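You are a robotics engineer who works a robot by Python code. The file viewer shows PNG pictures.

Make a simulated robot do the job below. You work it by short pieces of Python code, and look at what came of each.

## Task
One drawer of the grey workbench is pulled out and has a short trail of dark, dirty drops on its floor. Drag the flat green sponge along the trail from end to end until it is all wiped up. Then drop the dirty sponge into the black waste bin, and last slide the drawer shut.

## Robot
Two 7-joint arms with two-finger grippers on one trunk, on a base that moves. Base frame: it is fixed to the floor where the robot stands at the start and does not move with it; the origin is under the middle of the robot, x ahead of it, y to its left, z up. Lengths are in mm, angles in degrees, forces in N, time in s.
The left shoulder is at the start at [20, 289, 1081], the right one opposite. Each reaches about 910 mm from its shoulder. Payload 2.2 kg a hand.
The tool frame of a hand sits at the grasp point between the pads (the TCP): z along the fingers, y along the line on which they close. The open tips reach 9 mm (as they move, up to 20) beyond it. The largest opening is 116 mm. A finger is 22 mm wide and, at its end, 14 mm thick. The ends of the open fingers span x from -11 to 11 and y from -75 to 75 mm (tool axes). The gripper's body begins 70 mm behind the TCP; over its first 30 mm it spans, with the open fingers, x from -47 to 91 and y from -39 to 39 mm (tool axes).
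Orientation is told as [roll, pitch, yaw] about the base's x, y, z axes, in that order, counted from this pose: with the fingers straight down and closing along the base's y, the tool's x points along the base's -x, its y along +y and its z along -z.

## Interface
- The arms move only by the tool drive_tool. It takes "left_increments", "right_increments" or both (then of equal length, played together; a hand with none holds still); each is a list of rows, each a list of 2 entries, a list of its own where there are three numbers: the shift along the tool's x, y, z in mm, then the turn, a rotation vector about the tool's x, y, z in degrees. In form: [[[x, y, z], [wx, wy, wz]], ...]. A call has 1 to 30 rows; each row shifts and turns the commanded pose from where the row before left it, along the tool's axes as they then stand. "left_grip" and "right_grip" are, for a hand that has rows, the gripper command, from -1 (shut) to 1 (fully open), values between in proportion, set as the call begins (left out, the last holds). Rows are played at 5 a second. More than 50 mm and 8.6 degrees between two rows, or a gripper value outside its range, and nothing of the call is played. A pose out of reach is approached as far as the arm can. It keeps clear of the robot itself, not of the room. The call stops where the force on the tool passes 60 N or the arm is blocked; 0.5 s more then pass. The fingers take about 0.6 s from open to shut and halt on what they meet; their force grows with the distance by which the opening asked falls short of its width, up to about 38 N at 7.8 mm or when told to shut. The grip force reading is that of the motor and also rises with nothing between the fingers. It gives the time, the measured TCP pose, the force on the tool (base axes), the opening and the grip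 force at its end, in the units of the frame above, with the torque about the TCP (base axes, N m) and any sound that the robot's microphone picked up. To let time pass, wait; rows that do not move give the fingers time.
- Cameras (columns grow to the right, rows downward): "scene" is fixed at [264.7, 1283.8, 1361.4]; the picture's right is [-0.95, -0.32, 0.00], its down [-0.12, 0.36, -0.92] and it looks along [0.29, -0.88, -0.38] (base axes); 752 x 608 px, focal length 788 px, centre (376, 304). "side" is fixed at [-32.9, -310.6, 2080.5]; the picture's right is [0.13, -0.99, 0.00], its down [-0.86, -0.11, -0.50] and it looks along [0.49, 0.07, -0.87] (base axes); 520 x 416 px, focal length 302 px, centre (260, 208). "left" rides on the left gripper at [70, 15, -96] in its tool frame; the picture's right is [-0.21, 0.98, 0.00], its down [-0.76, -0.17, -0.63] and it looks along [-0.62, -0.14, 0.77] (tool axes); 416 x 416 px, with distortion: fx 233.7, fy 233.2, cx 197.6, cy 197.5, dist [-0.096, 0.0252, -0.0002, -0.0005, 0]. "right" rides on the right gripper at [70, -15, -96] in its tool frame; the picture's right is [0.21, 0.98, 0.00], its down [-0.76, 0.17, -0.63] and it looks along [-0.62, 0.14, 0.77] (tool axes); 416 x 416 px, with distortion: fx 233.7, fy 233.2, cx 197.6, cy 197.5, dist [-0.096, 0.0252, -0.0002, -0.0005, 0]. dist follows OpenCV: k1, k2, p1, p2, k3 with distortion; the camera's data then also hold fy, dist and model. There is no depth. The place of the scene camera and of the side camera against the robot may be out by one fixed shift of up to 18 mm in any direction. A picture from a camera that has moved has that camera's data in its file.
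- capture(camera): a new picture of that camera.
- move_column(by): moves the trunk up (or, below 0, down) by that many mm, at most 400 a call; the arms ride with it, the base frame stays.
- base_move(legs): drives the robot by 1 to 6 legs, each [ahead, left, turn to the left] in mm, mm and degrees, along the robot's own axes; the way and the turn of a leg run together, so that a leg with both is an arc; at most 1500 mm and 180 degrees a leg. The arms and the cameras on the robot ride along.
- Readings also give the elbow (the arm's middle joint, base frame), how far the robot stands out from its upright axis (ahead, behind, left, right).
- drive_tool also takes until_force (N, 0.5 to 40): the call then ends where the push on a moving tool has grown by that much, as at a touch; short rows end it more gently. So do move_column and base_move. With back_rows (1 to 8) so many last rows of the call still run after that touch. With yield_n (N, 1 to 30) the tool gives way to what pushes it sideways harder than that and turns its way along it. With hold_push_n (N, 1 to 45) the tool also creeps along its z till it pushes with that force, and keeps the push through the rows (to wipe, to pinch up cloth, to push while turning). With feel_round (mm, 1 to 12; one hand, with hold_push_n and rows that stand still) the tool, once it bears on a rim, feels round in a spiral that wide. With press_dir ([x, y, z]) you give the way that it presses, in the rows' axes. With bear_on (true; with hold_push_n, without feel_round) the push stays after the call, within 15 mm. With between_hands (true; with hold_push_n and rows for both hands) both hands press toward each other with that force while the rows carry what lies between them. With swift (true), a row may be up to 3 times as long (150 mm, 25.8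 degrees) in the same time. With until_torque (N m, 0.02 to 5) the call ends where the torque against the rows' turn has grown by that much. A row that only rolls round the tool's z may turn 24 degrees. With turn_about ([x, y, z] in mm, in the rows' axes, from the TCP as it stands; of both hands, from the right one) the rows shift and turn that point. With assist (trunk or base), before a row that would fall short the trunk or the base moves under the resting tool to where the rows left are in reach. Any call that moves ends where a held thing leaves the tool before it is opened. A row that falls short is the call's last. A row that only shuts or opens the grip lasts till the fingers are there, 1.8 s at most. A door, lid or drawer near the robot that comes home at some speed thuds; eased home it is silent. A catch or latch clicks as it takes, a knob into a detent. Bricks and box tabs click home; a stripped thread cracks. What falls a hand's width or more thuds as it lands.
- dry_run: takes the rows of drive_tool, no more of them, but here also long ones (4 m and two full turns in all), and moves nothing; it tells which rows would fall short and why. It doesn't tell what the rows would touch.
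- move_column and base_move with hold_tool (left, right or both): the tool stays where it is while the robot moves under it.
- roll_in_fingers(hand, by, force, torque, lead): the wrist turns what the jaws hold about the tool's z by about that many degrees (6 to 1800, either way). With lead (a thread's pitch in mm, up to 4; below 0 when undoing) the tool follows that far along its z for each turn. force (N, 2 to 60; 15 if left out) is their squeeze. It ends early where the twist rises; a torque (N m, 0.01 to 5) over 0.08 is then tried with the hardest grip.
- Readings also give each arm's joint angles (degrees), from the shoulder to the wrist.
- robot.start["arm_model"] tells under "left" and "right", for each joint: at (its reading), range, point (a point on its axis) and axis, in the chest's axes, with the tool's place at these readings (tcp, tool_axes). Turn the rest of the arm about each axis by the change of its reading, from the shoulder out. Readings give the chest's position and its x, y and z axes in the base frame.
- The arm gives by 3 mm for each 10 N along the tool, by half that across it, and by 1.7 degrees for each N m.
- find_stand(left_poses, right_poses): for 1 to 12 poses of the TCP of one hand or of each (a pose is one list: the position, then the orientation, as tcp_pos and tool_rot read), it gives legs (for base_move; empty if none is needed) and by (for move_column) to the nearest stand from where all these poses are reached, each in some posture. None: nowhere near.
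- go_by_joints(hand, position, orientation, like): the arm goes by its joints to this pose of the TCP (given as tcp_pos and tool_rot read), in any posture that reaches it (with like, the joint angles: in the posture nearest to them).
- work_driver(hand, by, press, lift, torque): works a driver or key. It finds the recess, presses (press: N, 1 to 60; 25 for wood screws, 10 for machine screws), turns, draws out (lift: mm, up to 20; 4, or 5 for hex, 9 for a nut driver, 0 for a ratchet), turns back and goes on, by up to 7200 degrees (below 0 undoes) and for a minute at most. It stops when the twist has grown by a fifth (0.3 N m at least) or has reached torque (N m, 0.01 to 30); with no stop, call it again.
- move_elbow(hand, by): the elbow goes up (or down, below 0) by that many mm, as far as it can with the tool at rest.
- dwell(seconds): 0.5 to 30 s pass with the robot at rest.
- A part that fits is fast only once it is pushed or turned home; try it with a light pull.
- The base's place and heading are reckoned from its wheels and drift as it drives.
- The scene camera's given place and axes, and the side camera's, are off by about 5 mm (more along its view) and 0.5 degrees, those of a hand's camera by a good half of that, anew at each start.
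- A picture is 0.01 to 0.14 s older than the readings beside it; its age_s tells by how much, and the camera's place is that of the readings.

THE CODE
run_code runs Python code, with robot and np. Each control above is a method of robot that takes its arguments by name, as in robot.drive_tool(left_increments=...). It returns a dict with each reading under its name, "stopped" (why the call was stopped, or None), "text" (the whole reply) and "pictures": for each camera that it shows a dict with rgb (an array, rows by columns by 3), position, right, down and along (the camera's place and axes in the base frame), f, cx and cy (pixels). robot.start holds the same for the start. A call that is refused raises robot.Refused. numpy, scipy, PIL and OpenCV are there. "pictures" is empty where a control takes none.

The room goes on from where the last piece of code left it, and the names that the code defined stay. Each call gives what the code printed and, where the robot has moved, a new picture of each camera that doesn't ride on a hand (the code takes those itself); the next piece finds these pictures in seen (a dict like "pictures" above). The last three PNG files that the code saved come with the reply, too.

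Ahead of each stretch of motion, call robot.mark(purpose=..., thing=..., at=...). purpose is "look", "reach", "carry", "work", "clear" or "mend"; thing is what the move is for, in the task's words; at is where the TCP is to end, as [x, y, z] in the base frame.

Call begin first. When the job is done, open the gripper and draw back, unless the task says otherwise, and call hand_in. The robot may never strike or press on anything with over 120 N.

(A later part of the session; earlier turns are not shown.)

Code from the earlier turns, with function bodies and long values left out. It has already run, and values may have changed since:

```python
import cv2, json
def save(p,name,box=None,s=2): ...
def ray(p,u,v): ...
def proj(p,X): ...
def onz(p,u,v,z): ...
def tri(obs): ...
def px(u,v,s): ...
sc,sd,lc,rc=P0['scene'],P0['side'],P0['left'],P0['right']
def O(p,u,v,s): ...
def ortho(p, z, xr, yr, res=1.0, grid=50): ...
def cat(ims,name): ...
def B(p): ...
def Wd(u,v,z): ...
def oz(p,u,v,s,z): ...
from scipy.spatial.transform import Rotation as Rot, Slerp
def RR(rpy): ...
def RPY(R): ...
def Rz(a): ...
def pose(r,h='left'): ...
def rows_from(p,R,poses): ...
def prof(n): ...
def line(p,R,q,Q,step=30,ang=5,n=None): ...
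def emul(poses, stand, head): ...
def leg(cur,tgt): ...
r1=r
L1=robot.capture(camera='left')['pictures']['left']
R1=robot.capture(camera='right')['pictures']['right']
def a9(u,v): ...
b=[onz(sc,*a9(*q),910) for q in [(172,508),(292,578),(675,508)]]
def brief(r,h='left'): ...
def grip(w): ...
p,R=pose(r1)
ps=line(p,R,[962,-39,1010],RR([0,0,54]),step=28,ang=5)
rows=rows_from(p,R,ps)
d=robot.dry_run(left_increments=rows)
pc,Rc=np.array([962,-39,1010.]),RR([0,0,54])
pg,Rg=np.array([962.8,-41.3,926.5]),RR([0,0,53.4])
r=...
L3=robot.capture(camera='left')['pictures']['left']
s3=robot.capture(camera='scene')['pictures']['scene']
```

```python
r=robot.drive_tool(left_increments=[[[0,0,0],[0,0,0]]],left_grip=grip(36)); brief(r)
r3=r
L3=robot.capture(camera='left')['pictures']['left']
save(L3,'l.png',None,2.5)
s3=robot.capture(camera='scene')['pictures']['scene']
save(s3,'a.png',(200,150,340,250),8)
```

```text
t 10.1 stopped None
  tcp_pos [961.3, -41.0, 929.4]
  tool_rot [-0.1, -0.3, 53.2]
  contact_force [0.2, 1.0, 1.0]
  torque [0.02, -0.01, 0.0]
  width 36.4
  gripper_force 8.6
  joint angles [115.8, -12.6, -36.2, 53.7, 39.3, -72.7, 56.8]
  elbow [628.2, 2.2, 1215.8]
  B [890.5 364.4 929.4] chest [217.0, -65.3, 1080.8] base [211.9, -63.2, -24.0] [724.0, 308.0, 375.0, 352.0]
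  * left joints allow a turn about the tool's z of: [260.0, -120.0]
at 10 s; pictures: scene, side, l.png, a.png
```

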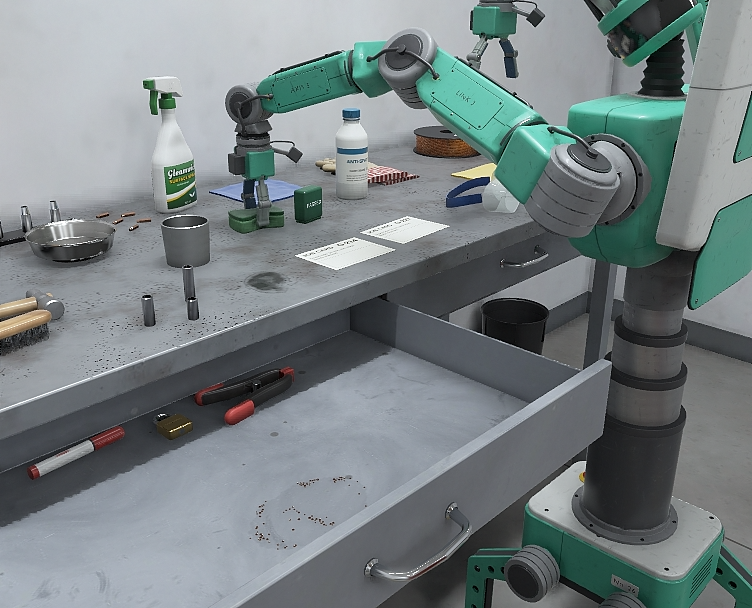

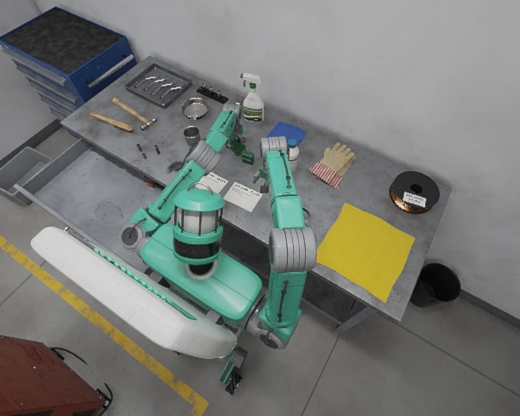

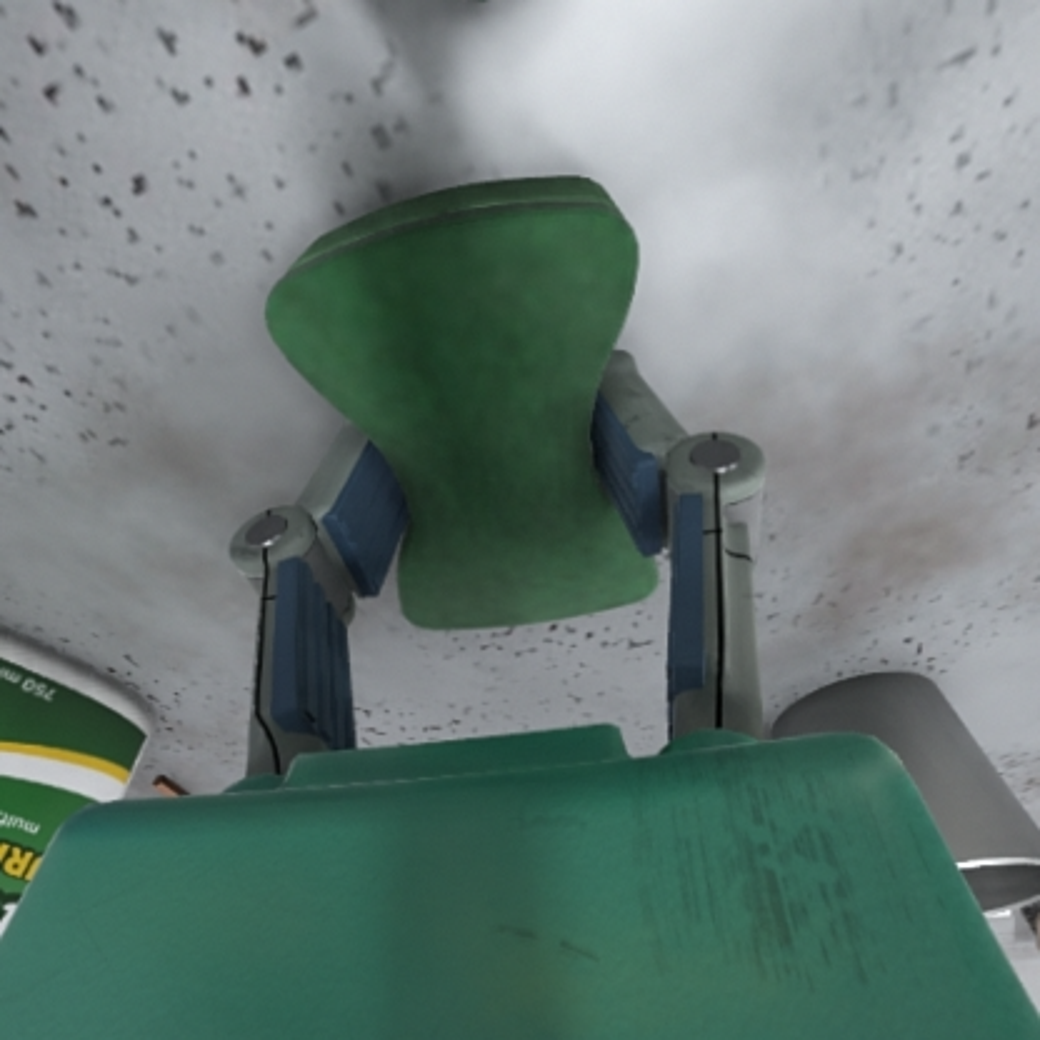

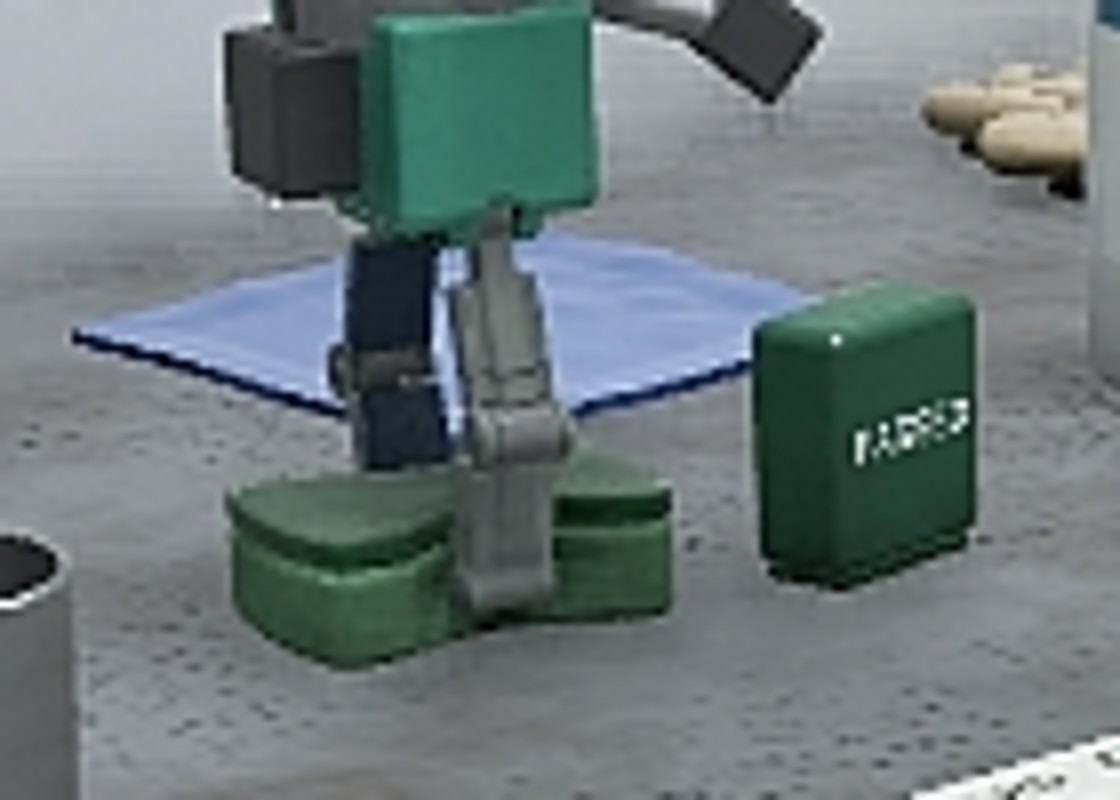

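```python
from scipy.interpolate import splev
def bspline(ctrl,N=400):
    c=np.array(ctrl,float); k=min(3,len(c)-1)
    kn=np.r_[np.zeros(k),np.linspace(0,1,len(c)-k+1),np.ones(k)]
    return np.array(splev(np.linspace(0,1,N),(kn,c.T,k))).T
def curve(ctrl,R,Q,n,r0=0.0,r1=1.0):
    pts=bspline(ctrl); s=np.r_[0,np.cumsum(np.linalg.norm(np.diff(pts,axis=0),axis=1))]; s/=s[-1]
    rv=Rot.from_matrix(R.T@Q).as_rotvec(); out=[]
    for a in prof(n):
        q=np.array([np.interp(a,s,pts[:,i]) for i in range(3)])
        b=np.clip((a-r0)/(r1-r0),0,1)
        out.append((q,R@Rot.from_rotvec(rv*b).as_matrix()))
    return out
def mx(rows): return max(np.linalg.norm(a[0]) for a in rows),max(np.linalg.norm(a[1]) for a in rows)
def c12(u,v): return (215+u/12-0.5,100+v/12-0.5)
for q in [(155,445),(205,317),(374,214),(527,207),(600,297),(852,366),(900,425),(868,545),(868,592),(665,668),(608,695),(342,645)]:
    print(B(onz(lc,*c12(*q),750)))
p,R=pose(r3)
Rw=RR([0,0,155.3])
ps=curve([p,p+[0,0,70],Wd(740,380,1010),Wd(500,540,1010),Wd(338,625,950),Wd(338,630,860)],R,Rw,24,0.06,0.97)
rows=rows_from(p,R,ps); print(mx(rows))
print(np.array([B(q) for q,_ in ps]))
d=robot.dry_run(left_increments=rows); print(d['text'])
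if 'every row' in d['text']:
    robot.mark(purpose='carry',thing='flat green sponge',at=[float(a) for a in Wd(338,630,778)])
    r=robot.drive_tool(left_increments=rows); brief(r); r4=r
    L4=robot.capture(camera='left')['pictures']['left']
    save(L4,'l.png',None,2.5)
```

```text
[324.4 669.3 750. ]
[295.1 671.2 750. ]
[266.7 697.9 750. ]
[258.2 727.5 750. ]
[272.6 748.9 750. ]
[274.2 806.4 750. ]
[284.1 822.2 750. ]
[311.5 827.7 750. ]
[322.1 832.7 750. ]
[350.1 796.  750. ]
[359.4 786.1 750. ]
[360.8 723.4 750. ]
(np.float64(48.046762224333335), np.float64(7.4479666138036915))
[[ 889.6  364.5  941.6]
 [ 886.4  364.9  954.7]
 [ 879.1  365.9  968.7]
 [ 865.6  368.   982. ]
 [ 845.4  371.7  992.8]
 [ 819.3  377.4 1000.1]
 [ 788.1  385.6 1004.5]
 [ 752.9  397.  1006.8]
 [ 714.8  412.4 1008. ]
 [ 674.7  431.7 1008.7]
 [ 633.6  454.1 1008.2]
 [ 592.2  478.4 1006.4]
 [ 551.3  503.3 1002.7]
 [ 511.5  527.4  997.1]
 [ 473.8  549.7  989.6]
 [ 439.2  569.6  979.9]
 [ 408.8  586.9  967.4]
 [ 383.8  601.1  952.3]
 [ 364.9  612.   935.1]
 [ 352.1  619.6  917.3]
 [ 344.5  624.5  900.5]
 [ 340.4  627.4  885.5]
 [ 338.5  629.1  872.2]
 [ 338.   630.   860. ]]
every row is in reach
t 15.3 stopped None
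  tcp_pos [567.8, 429.3, 858.7]
  tool_rot [0.3, -0.2, 155.6]
  contact_force [0.4, 0.4, -0.2]
  torque [0.02, 0.0, 0.0]
  width 35.9
  gripper_force 8.2
  joint angles [157.7, 22.9, -69.8, 136.2, 42.3, -20.0, 68.1]
  elbow [538.2, 293.0, 1377.1]
  B [336.5 627.3 858.7] chest [216.5, -62.1, 1080.5] base [211.9, -63.2, -24.0] [454.0, 309.0, 651.0, 349.0]
  * left joints allow a turn about the tool's z of: [280.0, -130.0]
at 15 s; pictures: scene, side, l.png
```

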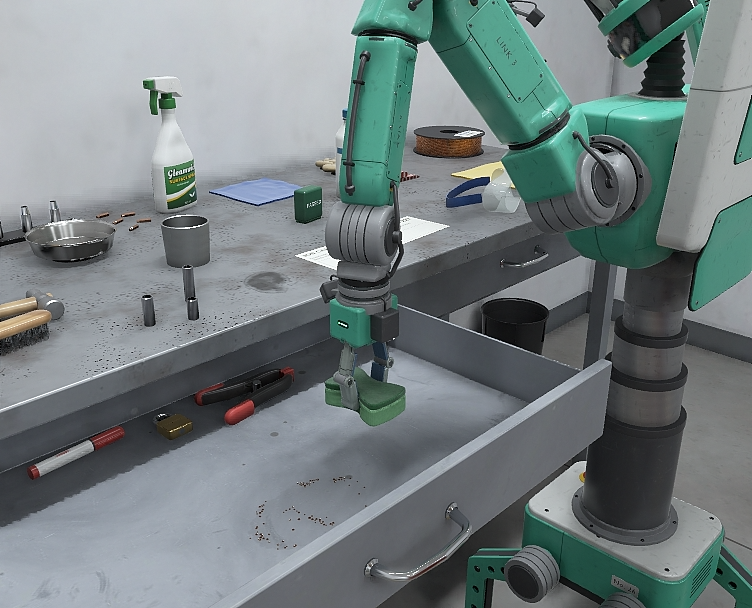

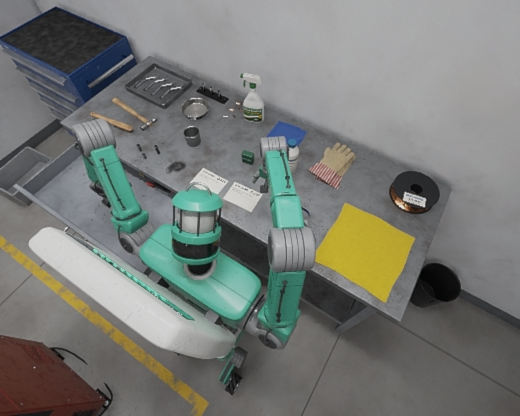

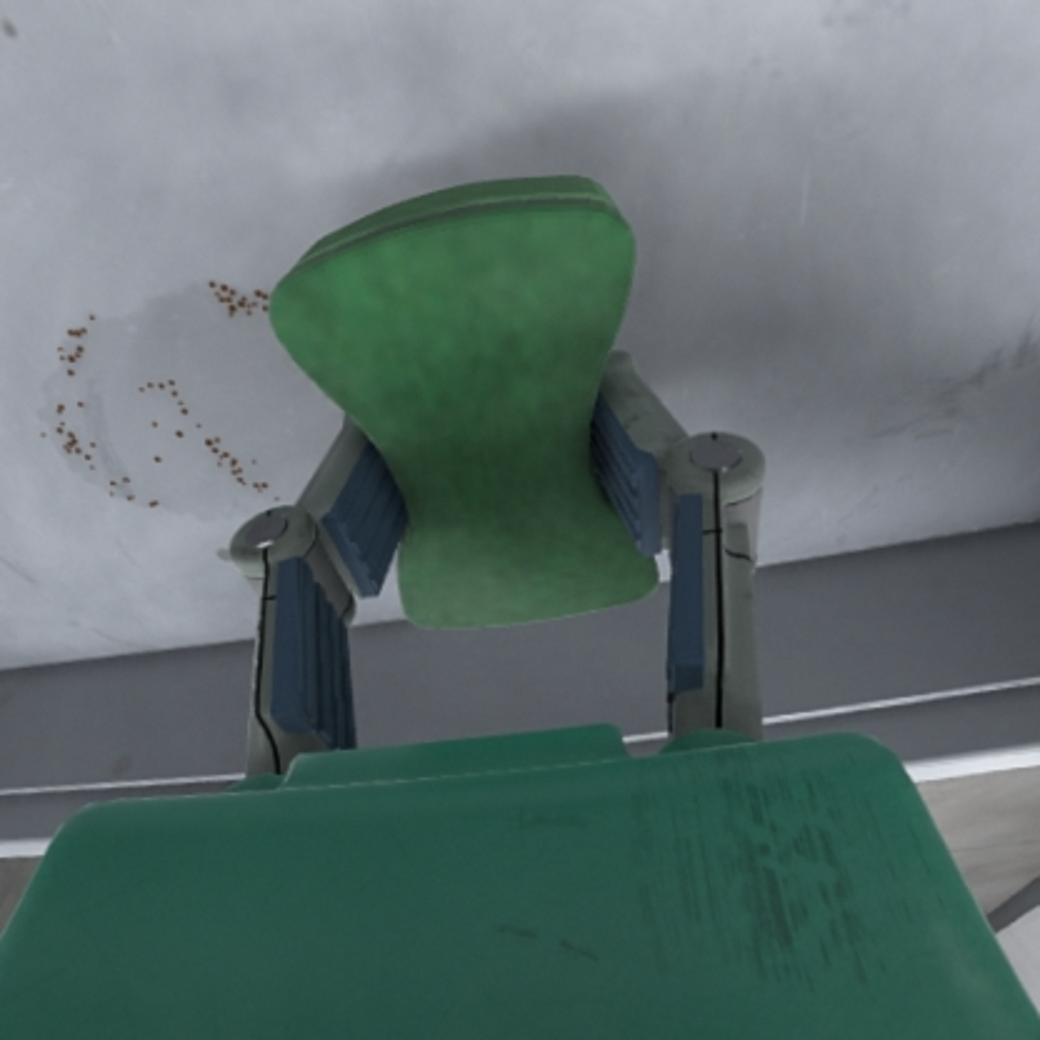

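```python
def inB(p):
    q=dict(p)
    for k in ('position','right','down','along'): q[k]=B(p[k])
    return q
cat([ortho(inB(p_),z,(150,420),(600,880),0.5,20) for p_,z in ((L4,750),(lc,750),(sc,757))],'a.png')
print(B(tri([O(L4,157,459,2.5),(lc,)+c12(731,446)])[0]),B(tri([O(L4,180,434,2.5),(lc,)+c12(638,468)])[0]),B(tri([O(L4,154,504,2.5),(lc,)+c12(852,366)])[0]))
p,R=pose(r4)
tg=[(Wd(*a),Rw) for a in [(338,630,776),(338,750,776),(338,865,776),(280,865,776),(280,750,776),(280,630,776),(280,630,860)]]
print(robot.dry_run(left_increments=rows_from(p,R,tg))['text'])
```

```text
[296.8 788.5 750. ] [306.2 771.  749.9] [273.8 805.6 750. ]
every row is in reach
at 15 s; pictures: scene, side, a.png
```

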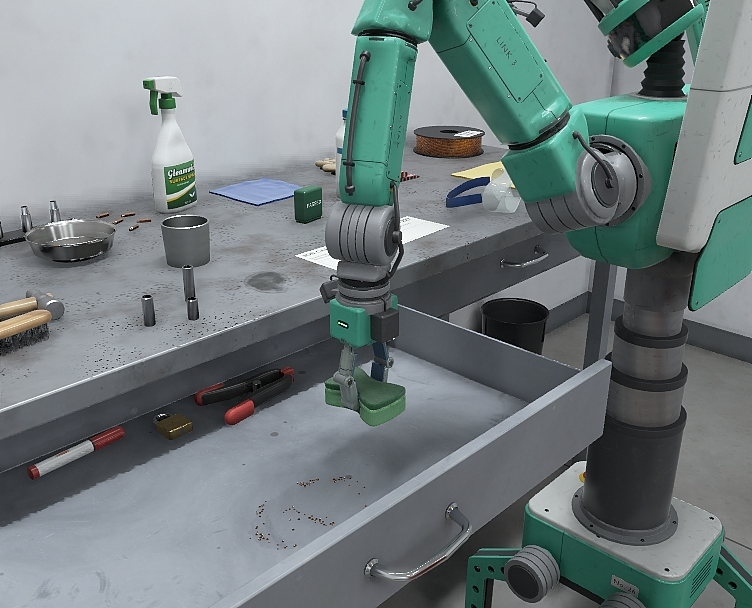

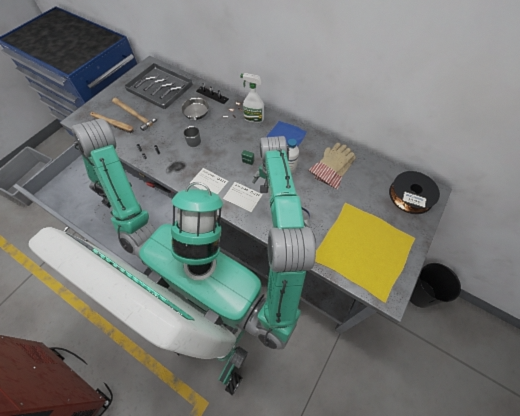

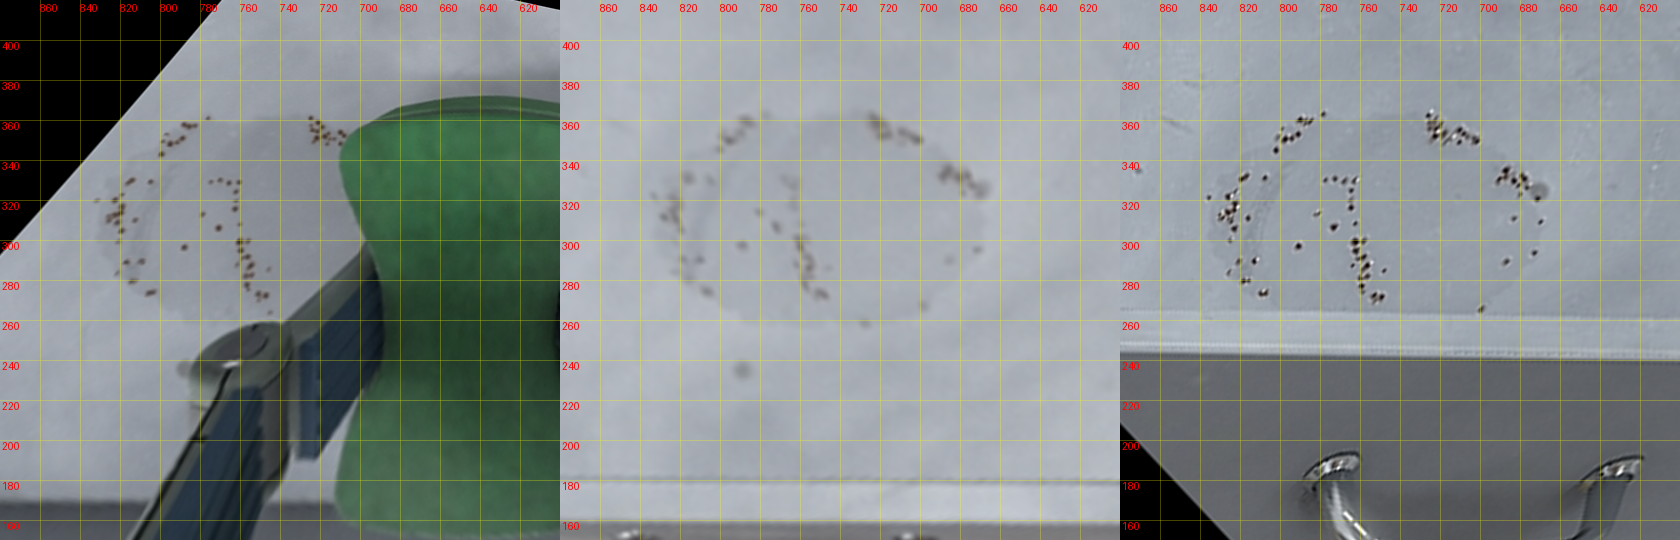

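```python
pc=Wd(338,630,860)
robot.mark(purpose='carry',thing='flat green sponge',at=[float(a) for a in Wd(336,630,777)])
r=robot.drive_tool(left_increments=rows_from(pc,Rw,line(pc,Rw,Wd(337,632,786),Rw,n=4))); brief(r)
if not r['stopped']:
    r=robot.drive_tool(left_increments=[[[0,0,2],[0,0,0]]]*5,until_force=3.5); brief(r)
r5=r
L5=robot.capture(camera='left')['pictures']['left']
save(L5,'l.png',None,2.5)
s5=robot.capture(camera='scene')['pictures']['scene']
save(s5,'a.png',(240,390,430,560),6)
```

```text
t 16.6 stopped None
  tcp_pos [568.2, 429.9, 785.0]
  tool_rot [0.2, -0.2, 155.5]
  contact_force [-0.2, 0.8, -0.5]
  torque [0.03, 0.0, 0.0]
  width 35.9
  gripper_force 8.4
  joint angles [159.8, 38.3, -64.9, 133.9, 44.7, -5.2, 64.4]
  elbow [547.4, 374.4, 1326.6]
  B [336.6 628.  785. ] chest [216.5, -61.8, 1080.5] base [211.9, -63.2, -24.0] [454.0, 308.0, 649.0, 349.0]
  * left joints allow a turn about the tool's z of: [330.0, -140.0]
t 17.9 stopped None
  tcp_pos [567.2, 432.2, 775.7]
  tool_rot [0.2, -0.2, 155.6]
  contact_force [0.8, -0.5, 2.2]
  torque [-0.01, 0.0, 0.01]
  width 35.9
  gripper_force 8.5
  joint angles [160.2, 40.4, -64.5, 133.4, 44.6, -3.4, 64.1]
  elbow [543.4, 384.6, 1323.5]
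  B [334.7 629.7 775.7] chest [216.3, -62.0, 1080.5] base [211.9, -63.2, -24.0] [454.0, 308.0, 649.0, 349.0]
  * left joints allow a turn about the tool's z of: [350.0, -140.0]
at 20 s; pictures: scene, side, l.png, a.png
```

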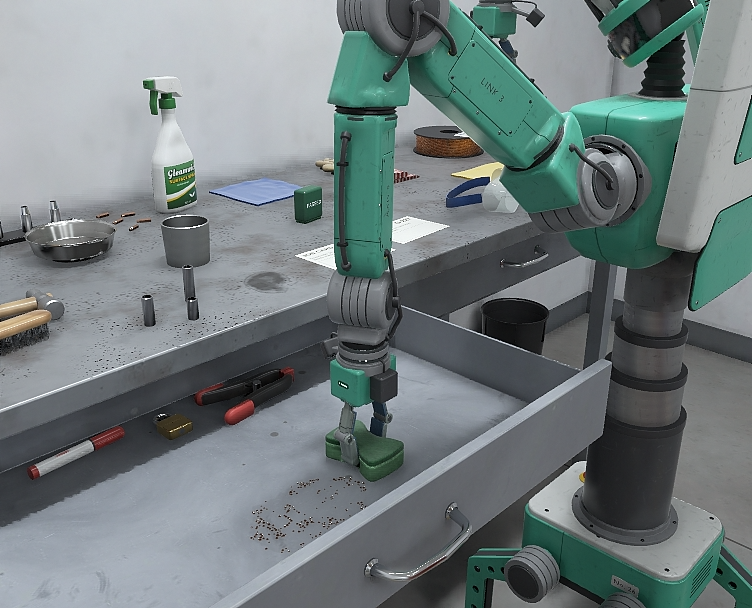

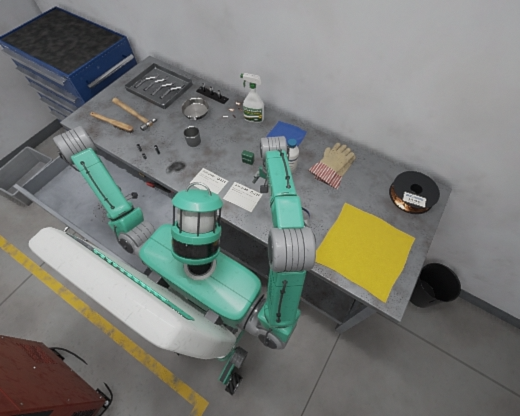

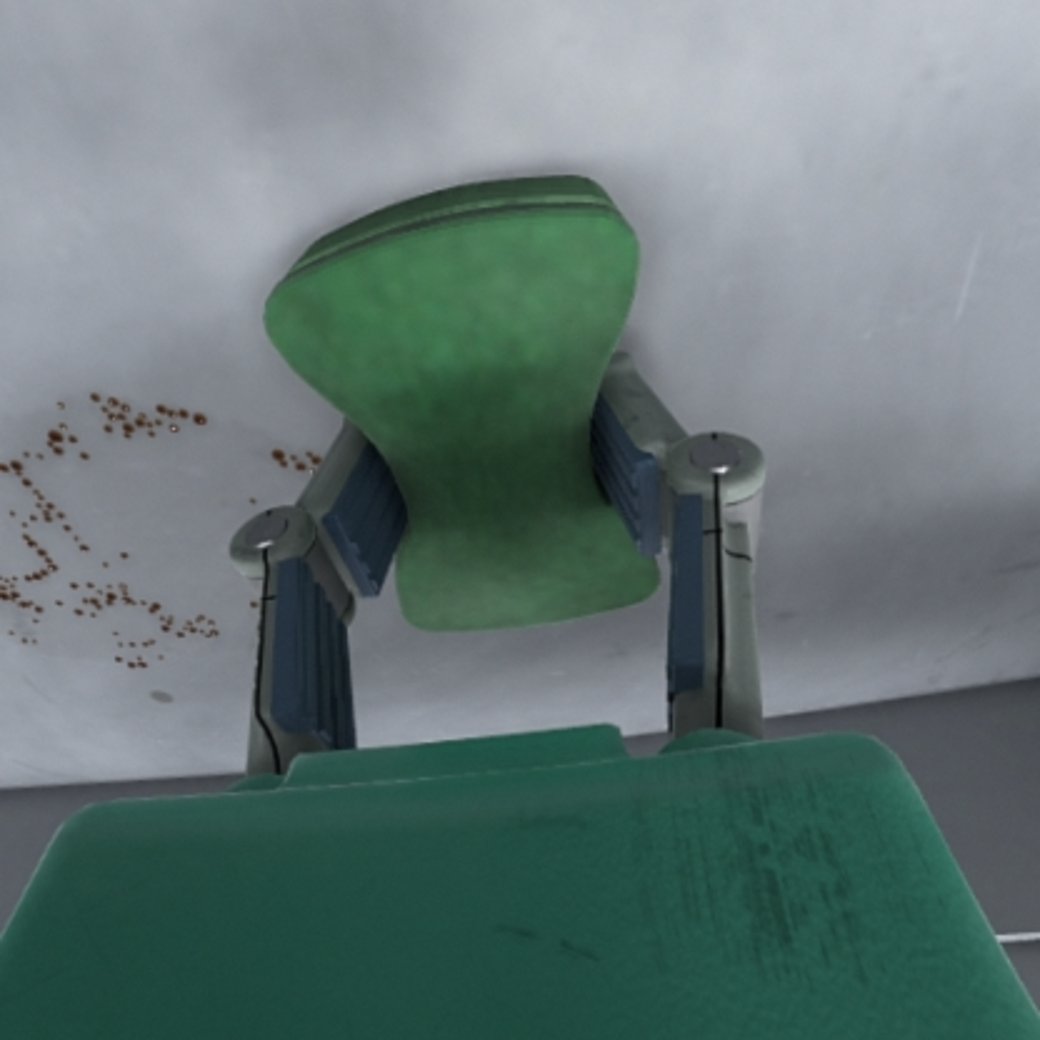

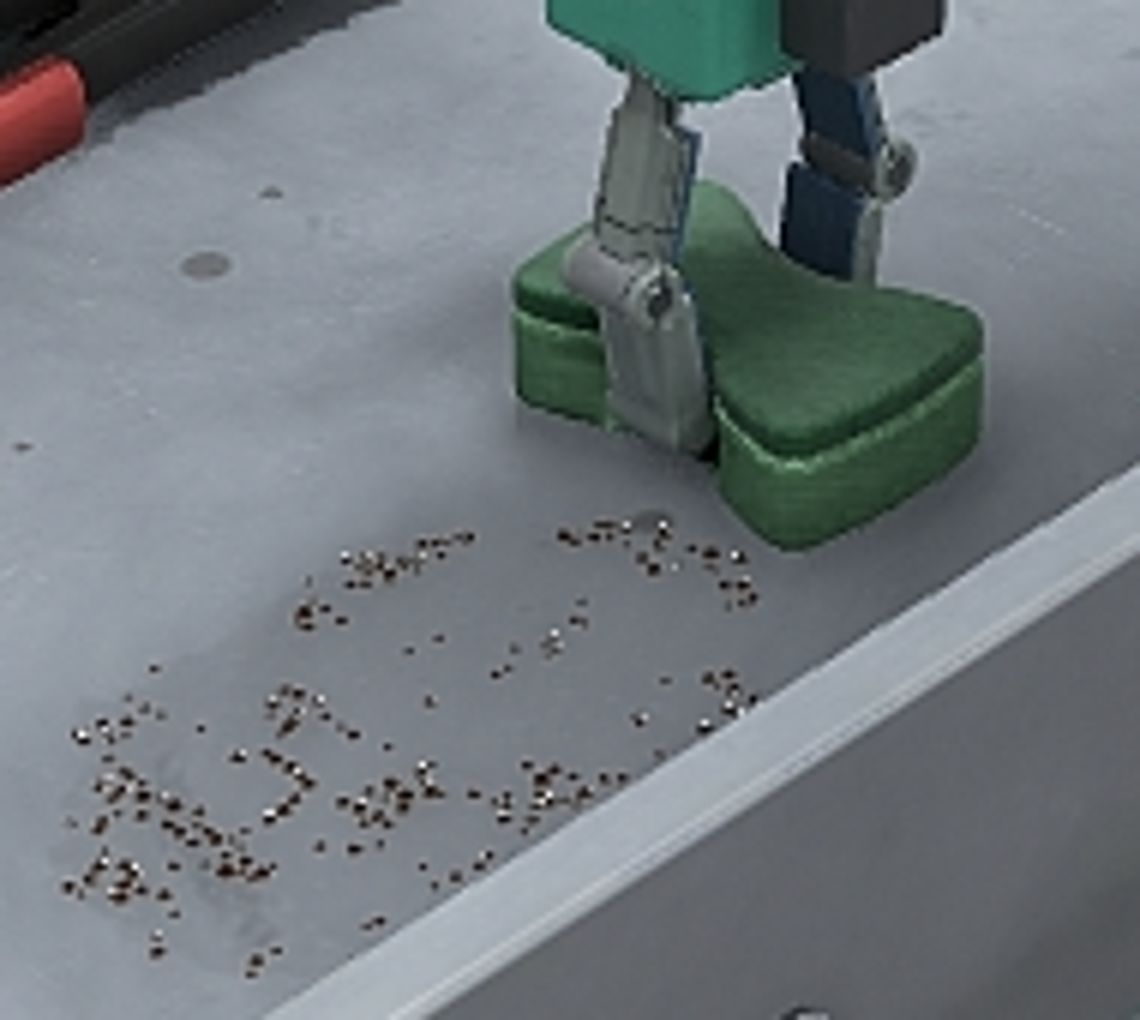

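```python
s5b=robot.capture(camera='scene'); print(s5b.get('time_s'), s5b['text']); s5b=s5b['pictures']['scene']
L5b=robot.capture(camera='left')['pictures']['left']
cat([ortho(inB(p_),z,(150,420),(600,880),0.5,20) for p_,z in ((L5b,750),(s5,757),(s5b,757))],'a.png')
```

```text
None taken
at 20 s; pictures: a.png
```

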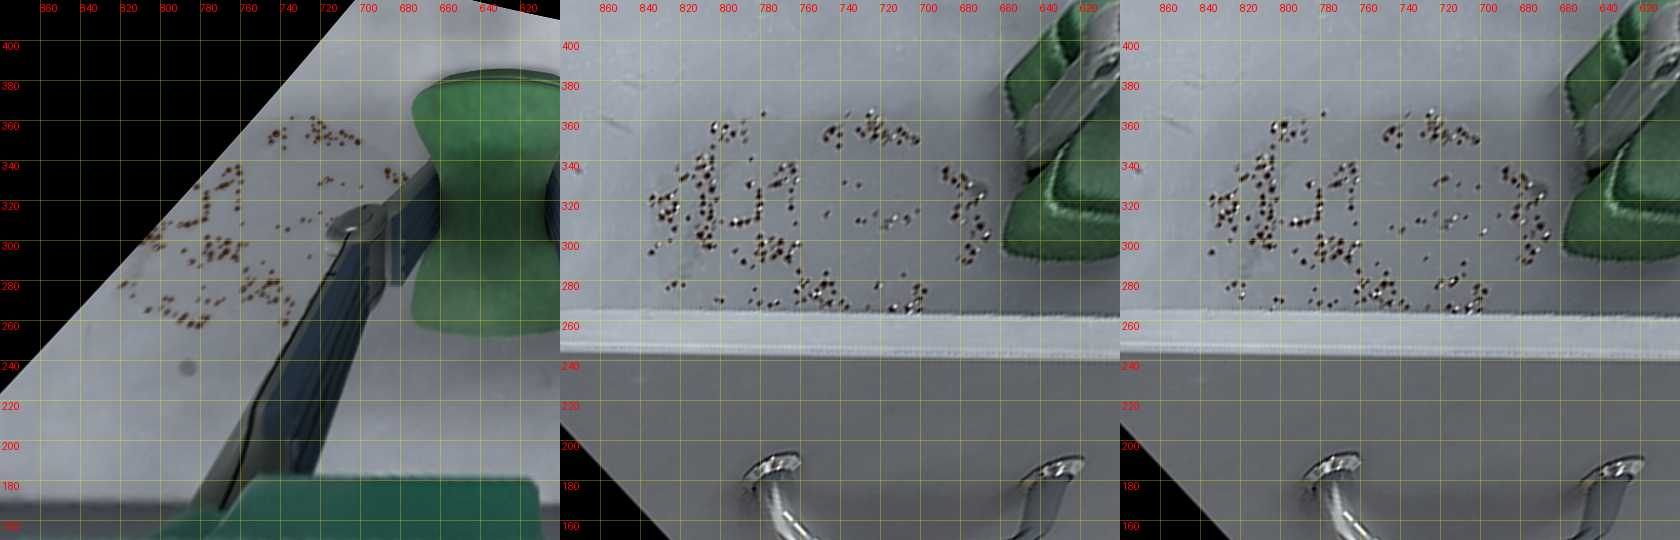

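```python
p,R=pose(r5)
def ramp(n,k=3):
    w=np.ones(n); w[:k]=np.arange(1,k+1)/(k+1); w[-k:]=np.arange(k,0,-1)/(k+1); return np.cumsum(w)/w.sum()
q=Wd(336,868,p[2])
ps=[(p+(q-p)*s,R) for s in ramp(26)]
robot.mark(purpose='work',thing='trail of dirty drops',at=[float(a) for a in q])
r=robot.drive_tool(left_increments=rows_from(p,R,ps),hold_push_n=4.0); brief(r); r6=r
L6=robot.capture(camera='left')['pictures']['left']
save(L6,'l.png',None,2.5)
s6=robot.capture(camera='scene')['pictures']['scene']
save(s6,'a.png',(160,420,420,600),5)
```

```text
t 25.3 stopped None
  tcp_pos [669.3, 646.4, 773.3]
  tool_rot [0.4, -0.3, 155.5]
  contact_force [-0.9, -1.6, 5.1]
  torque [-0.03, 0.02, -0.02]
  width 35.9
  gripper_force 8.2
  joint angles [136.4, 52.2, -66.6, 83.7, 37.2, -41.9, 75.3]
  elbow [610.0, 409.3, 1216.6]
  B [338.  866.9 773.3] chest [216.3, -62.3, 1080.5] base [211.9, -63.2, -24.0] [454.0, 308.0, 890.0, 349.0]
  * left joints allow a turn about the tool's z of: [280.0, -110.0]
at 26 s; pictures: scene, side, l.png, a.png
```

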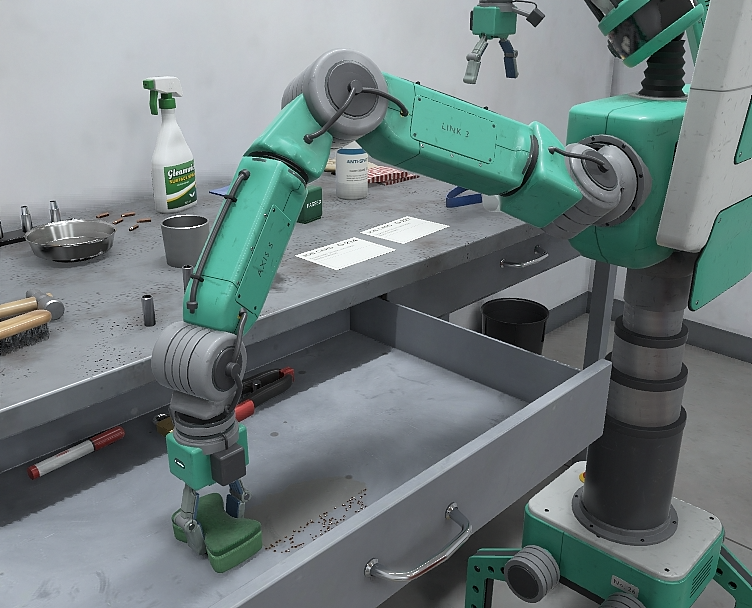

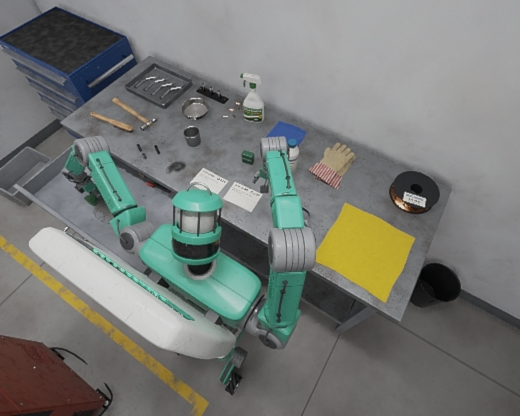

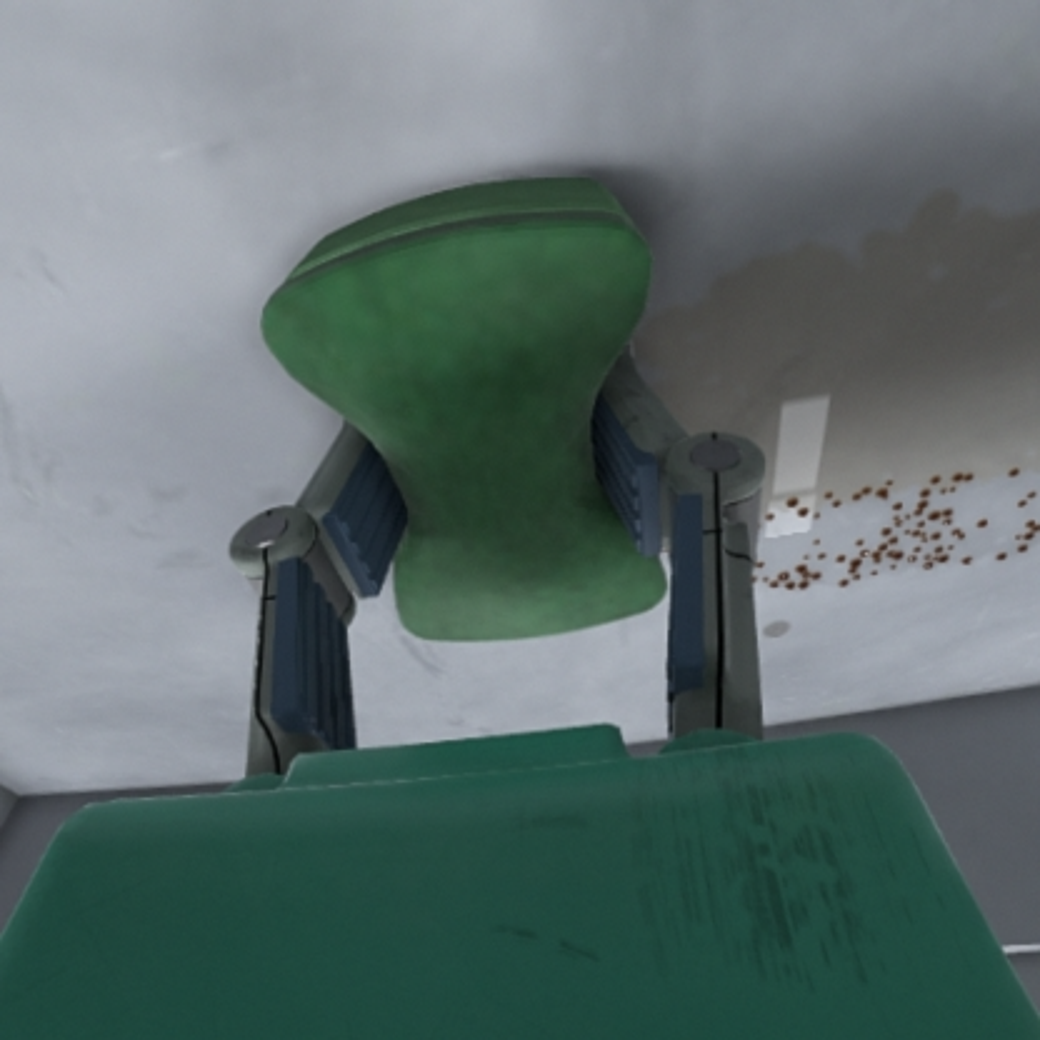

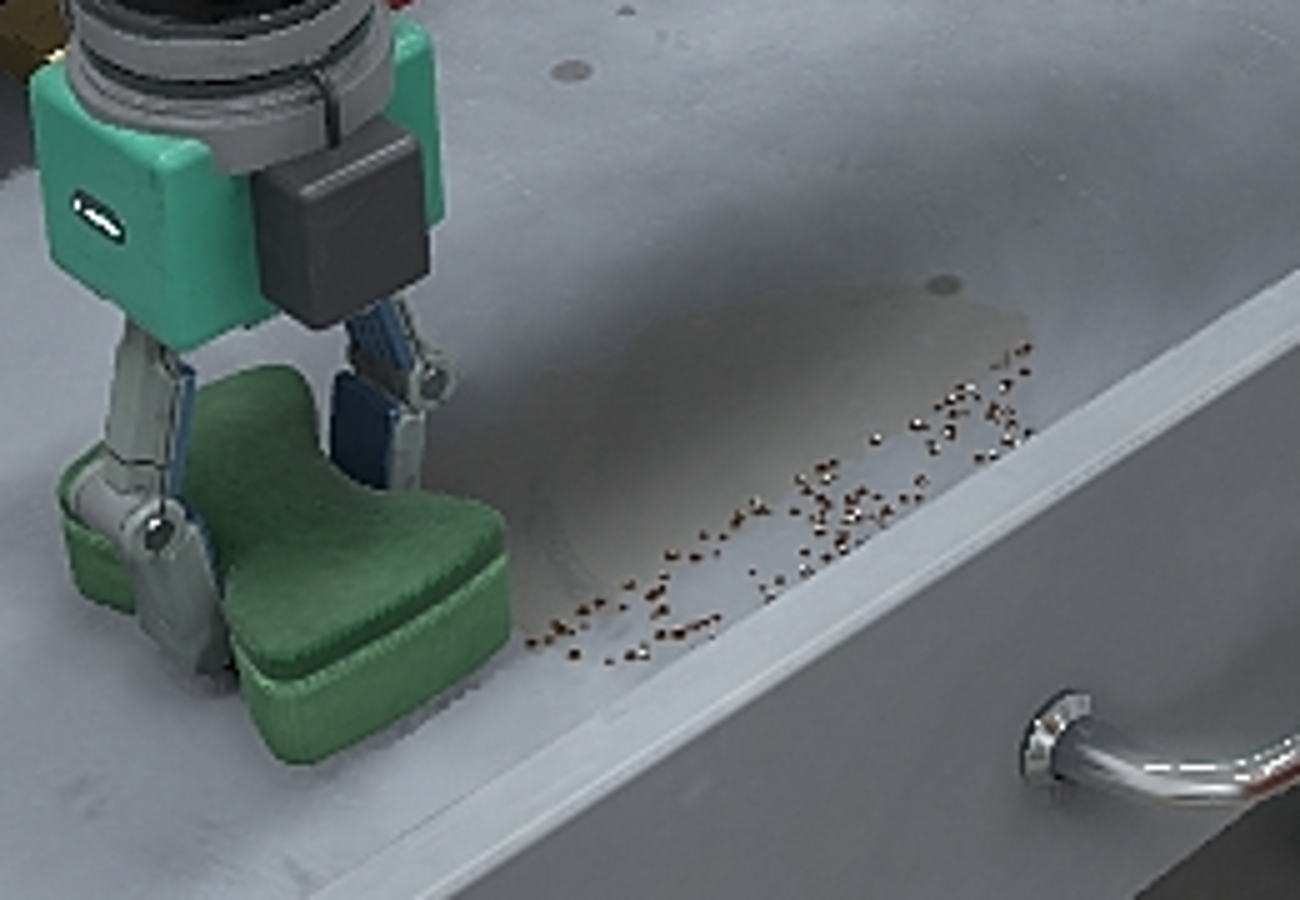

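```python
def wipe_path(ctrl,n,k=2):
    pts=bspline(ctrl,800); s=np.r_[0,np.cumsum(np.linalg.norm(np.diff(pts,axis=0),axis=1))]; s/=s[-1]
    return [np.array([np.interp(a,s,pts[:,i]) for i in range(3)]) for a in ramp(n,k)]
def wipe(r,uvs,n,f=4.5):
    p,R=pose(r)
    qs=wipe_path([p]+[Wd(u,v,p[2]) for u,v in uvs],n)
    robot.mark(purpose='work',thing='trail of dirty drops',at=[float(a) for a in qs[-1]])
    r=robot.drive_tool(left_increments=rows_from(p,R,[(q,R) for q in qs]),hold_push_n=f); brief(r)
    return r
r7=wipe(r6,[(325,880),(292,880),(281,860),(282,820),(282,740),(282,630)],29)
L7=robot.capture(camera='left')['pictures']['left']
save(L7,'l.png',None,2.5)
s7=robot.capture(camera='scene')['pictures']['scene']
save(s7,'a.png',(180,420,440,600),5)
```

```text
t 32.1 stopped None
  tcp_pos [521.5, 455.4, 772.6]
  tool_rot [0.0, 0.0, 155.4]
  contact_force [1.2, 1.4, 3.9]
  torque [0.03, -0.05, 0.02]
  width 35.9
  gripper_force 8.4
  joint angles [171.4, 43.9, -77.9, 134.9, 48.9, -0.3, 49.3]
  elbow [499.0, 427.3, 1317.1]
  B [283.5 631.7 772.6] chest [214.8, -61.3, 1079.5] base [211.9, -63.2, -24.0] [454.0, 309.0, 656.0, 349.0]
  * left joints allow a turn about the tool's z of: [250.0, -170.0]
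at 32 s; pictures: scene, side, l.png, a.png
```

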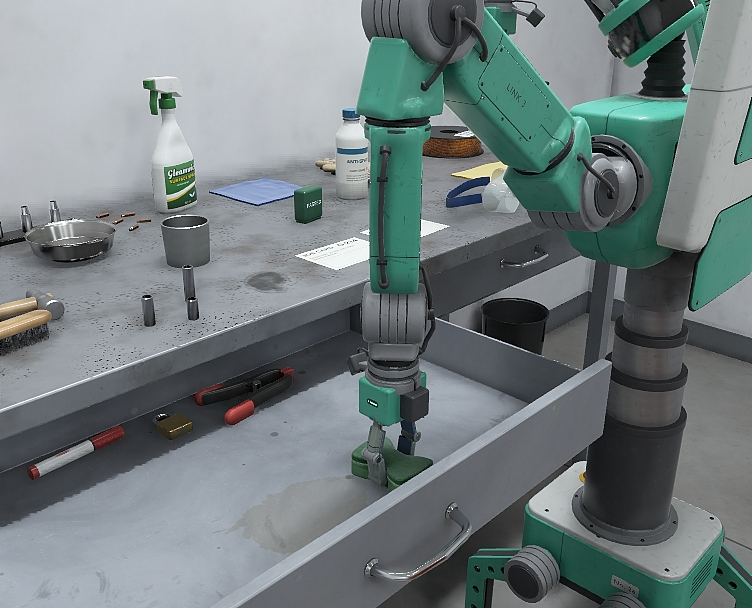

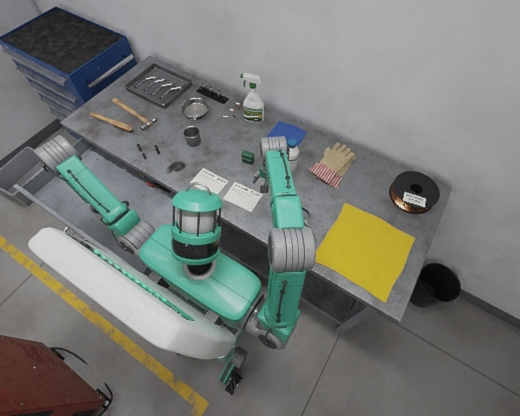

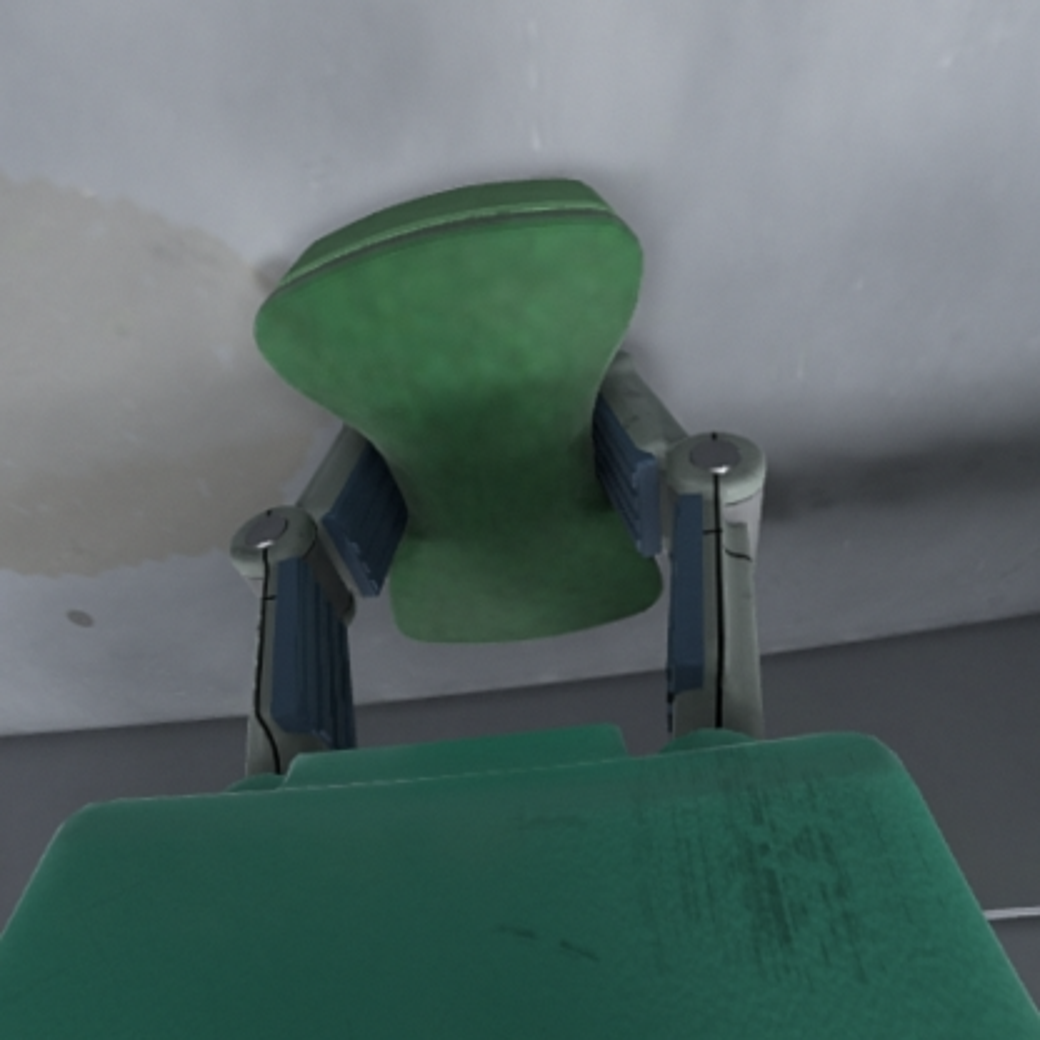

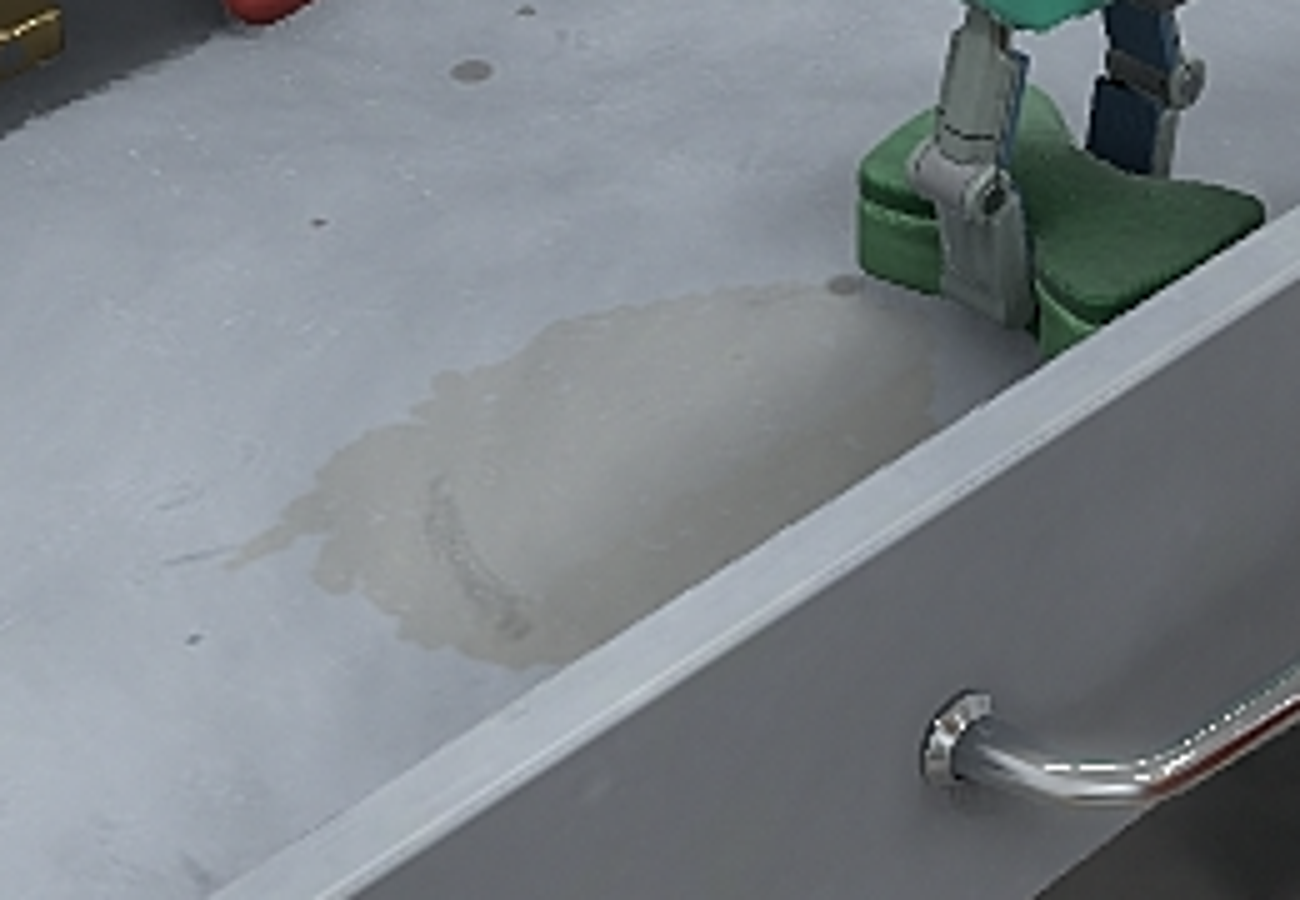

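```python
def avgcap(cam,n=4):
    ps=[robot.capture(camera=cam)['pictures'][cam] for _ in range(n)]
    q=dict(ps[-1]); q['rgb']=np.mean([np.asarray(a['rgb'],float) for a in ps],0); return q
def chroma(p):
    a=np.asarray(p['rgb'],float); a=cv2.GaussianBlur(a,(0,0),1.0)
    return np.log((a[...,0]+1)/(a[...,2]+1))
def smear(p,z=757,gain=900):
    c=chroma(p)
    uv=proj(p,[Wd(u,v,z) for u in (400,410,420) for v in range(720,900,15)]).round().astype(int)
    base=np.median(c[uv[:,1],uv[:,0]])
    q=dict(p); q['rgb']=np.repeat(np.clip(200-(c-base)*gain,0,255)[...,None],3,2)
    for u in (270,280,290,300,310,320,330,340,350):
        uv=proj(p,[Wd(u,v,z) for v in range(730,800,3)]).round().astype(int)
        print(u,round(float(np.mean(c[uv[:,1],uv[:,0]])-base),3),end='; ')
    print()
    return ortho(inB(q),z,(220,430),(580,920),0.5,20)
cat([ortho(inB(s7),757,(220,430),(580,920),0.5,20),smear(s7)],'a.png')
_=smear(sc)
```

```text
270 0.097; 280 0.098; 290 0.083; 300 0.07; 310 0.072; 320 0.072; 330 0.071; 340 0.07; 350 0.07; 
270 0.013; 280 0.014; 290 0.012; 300 0.015; 310 0.006; 320 0.003; 330 0.011; 340 -0.001; 350 0.01;
at 32 s; pictures: a.png
```

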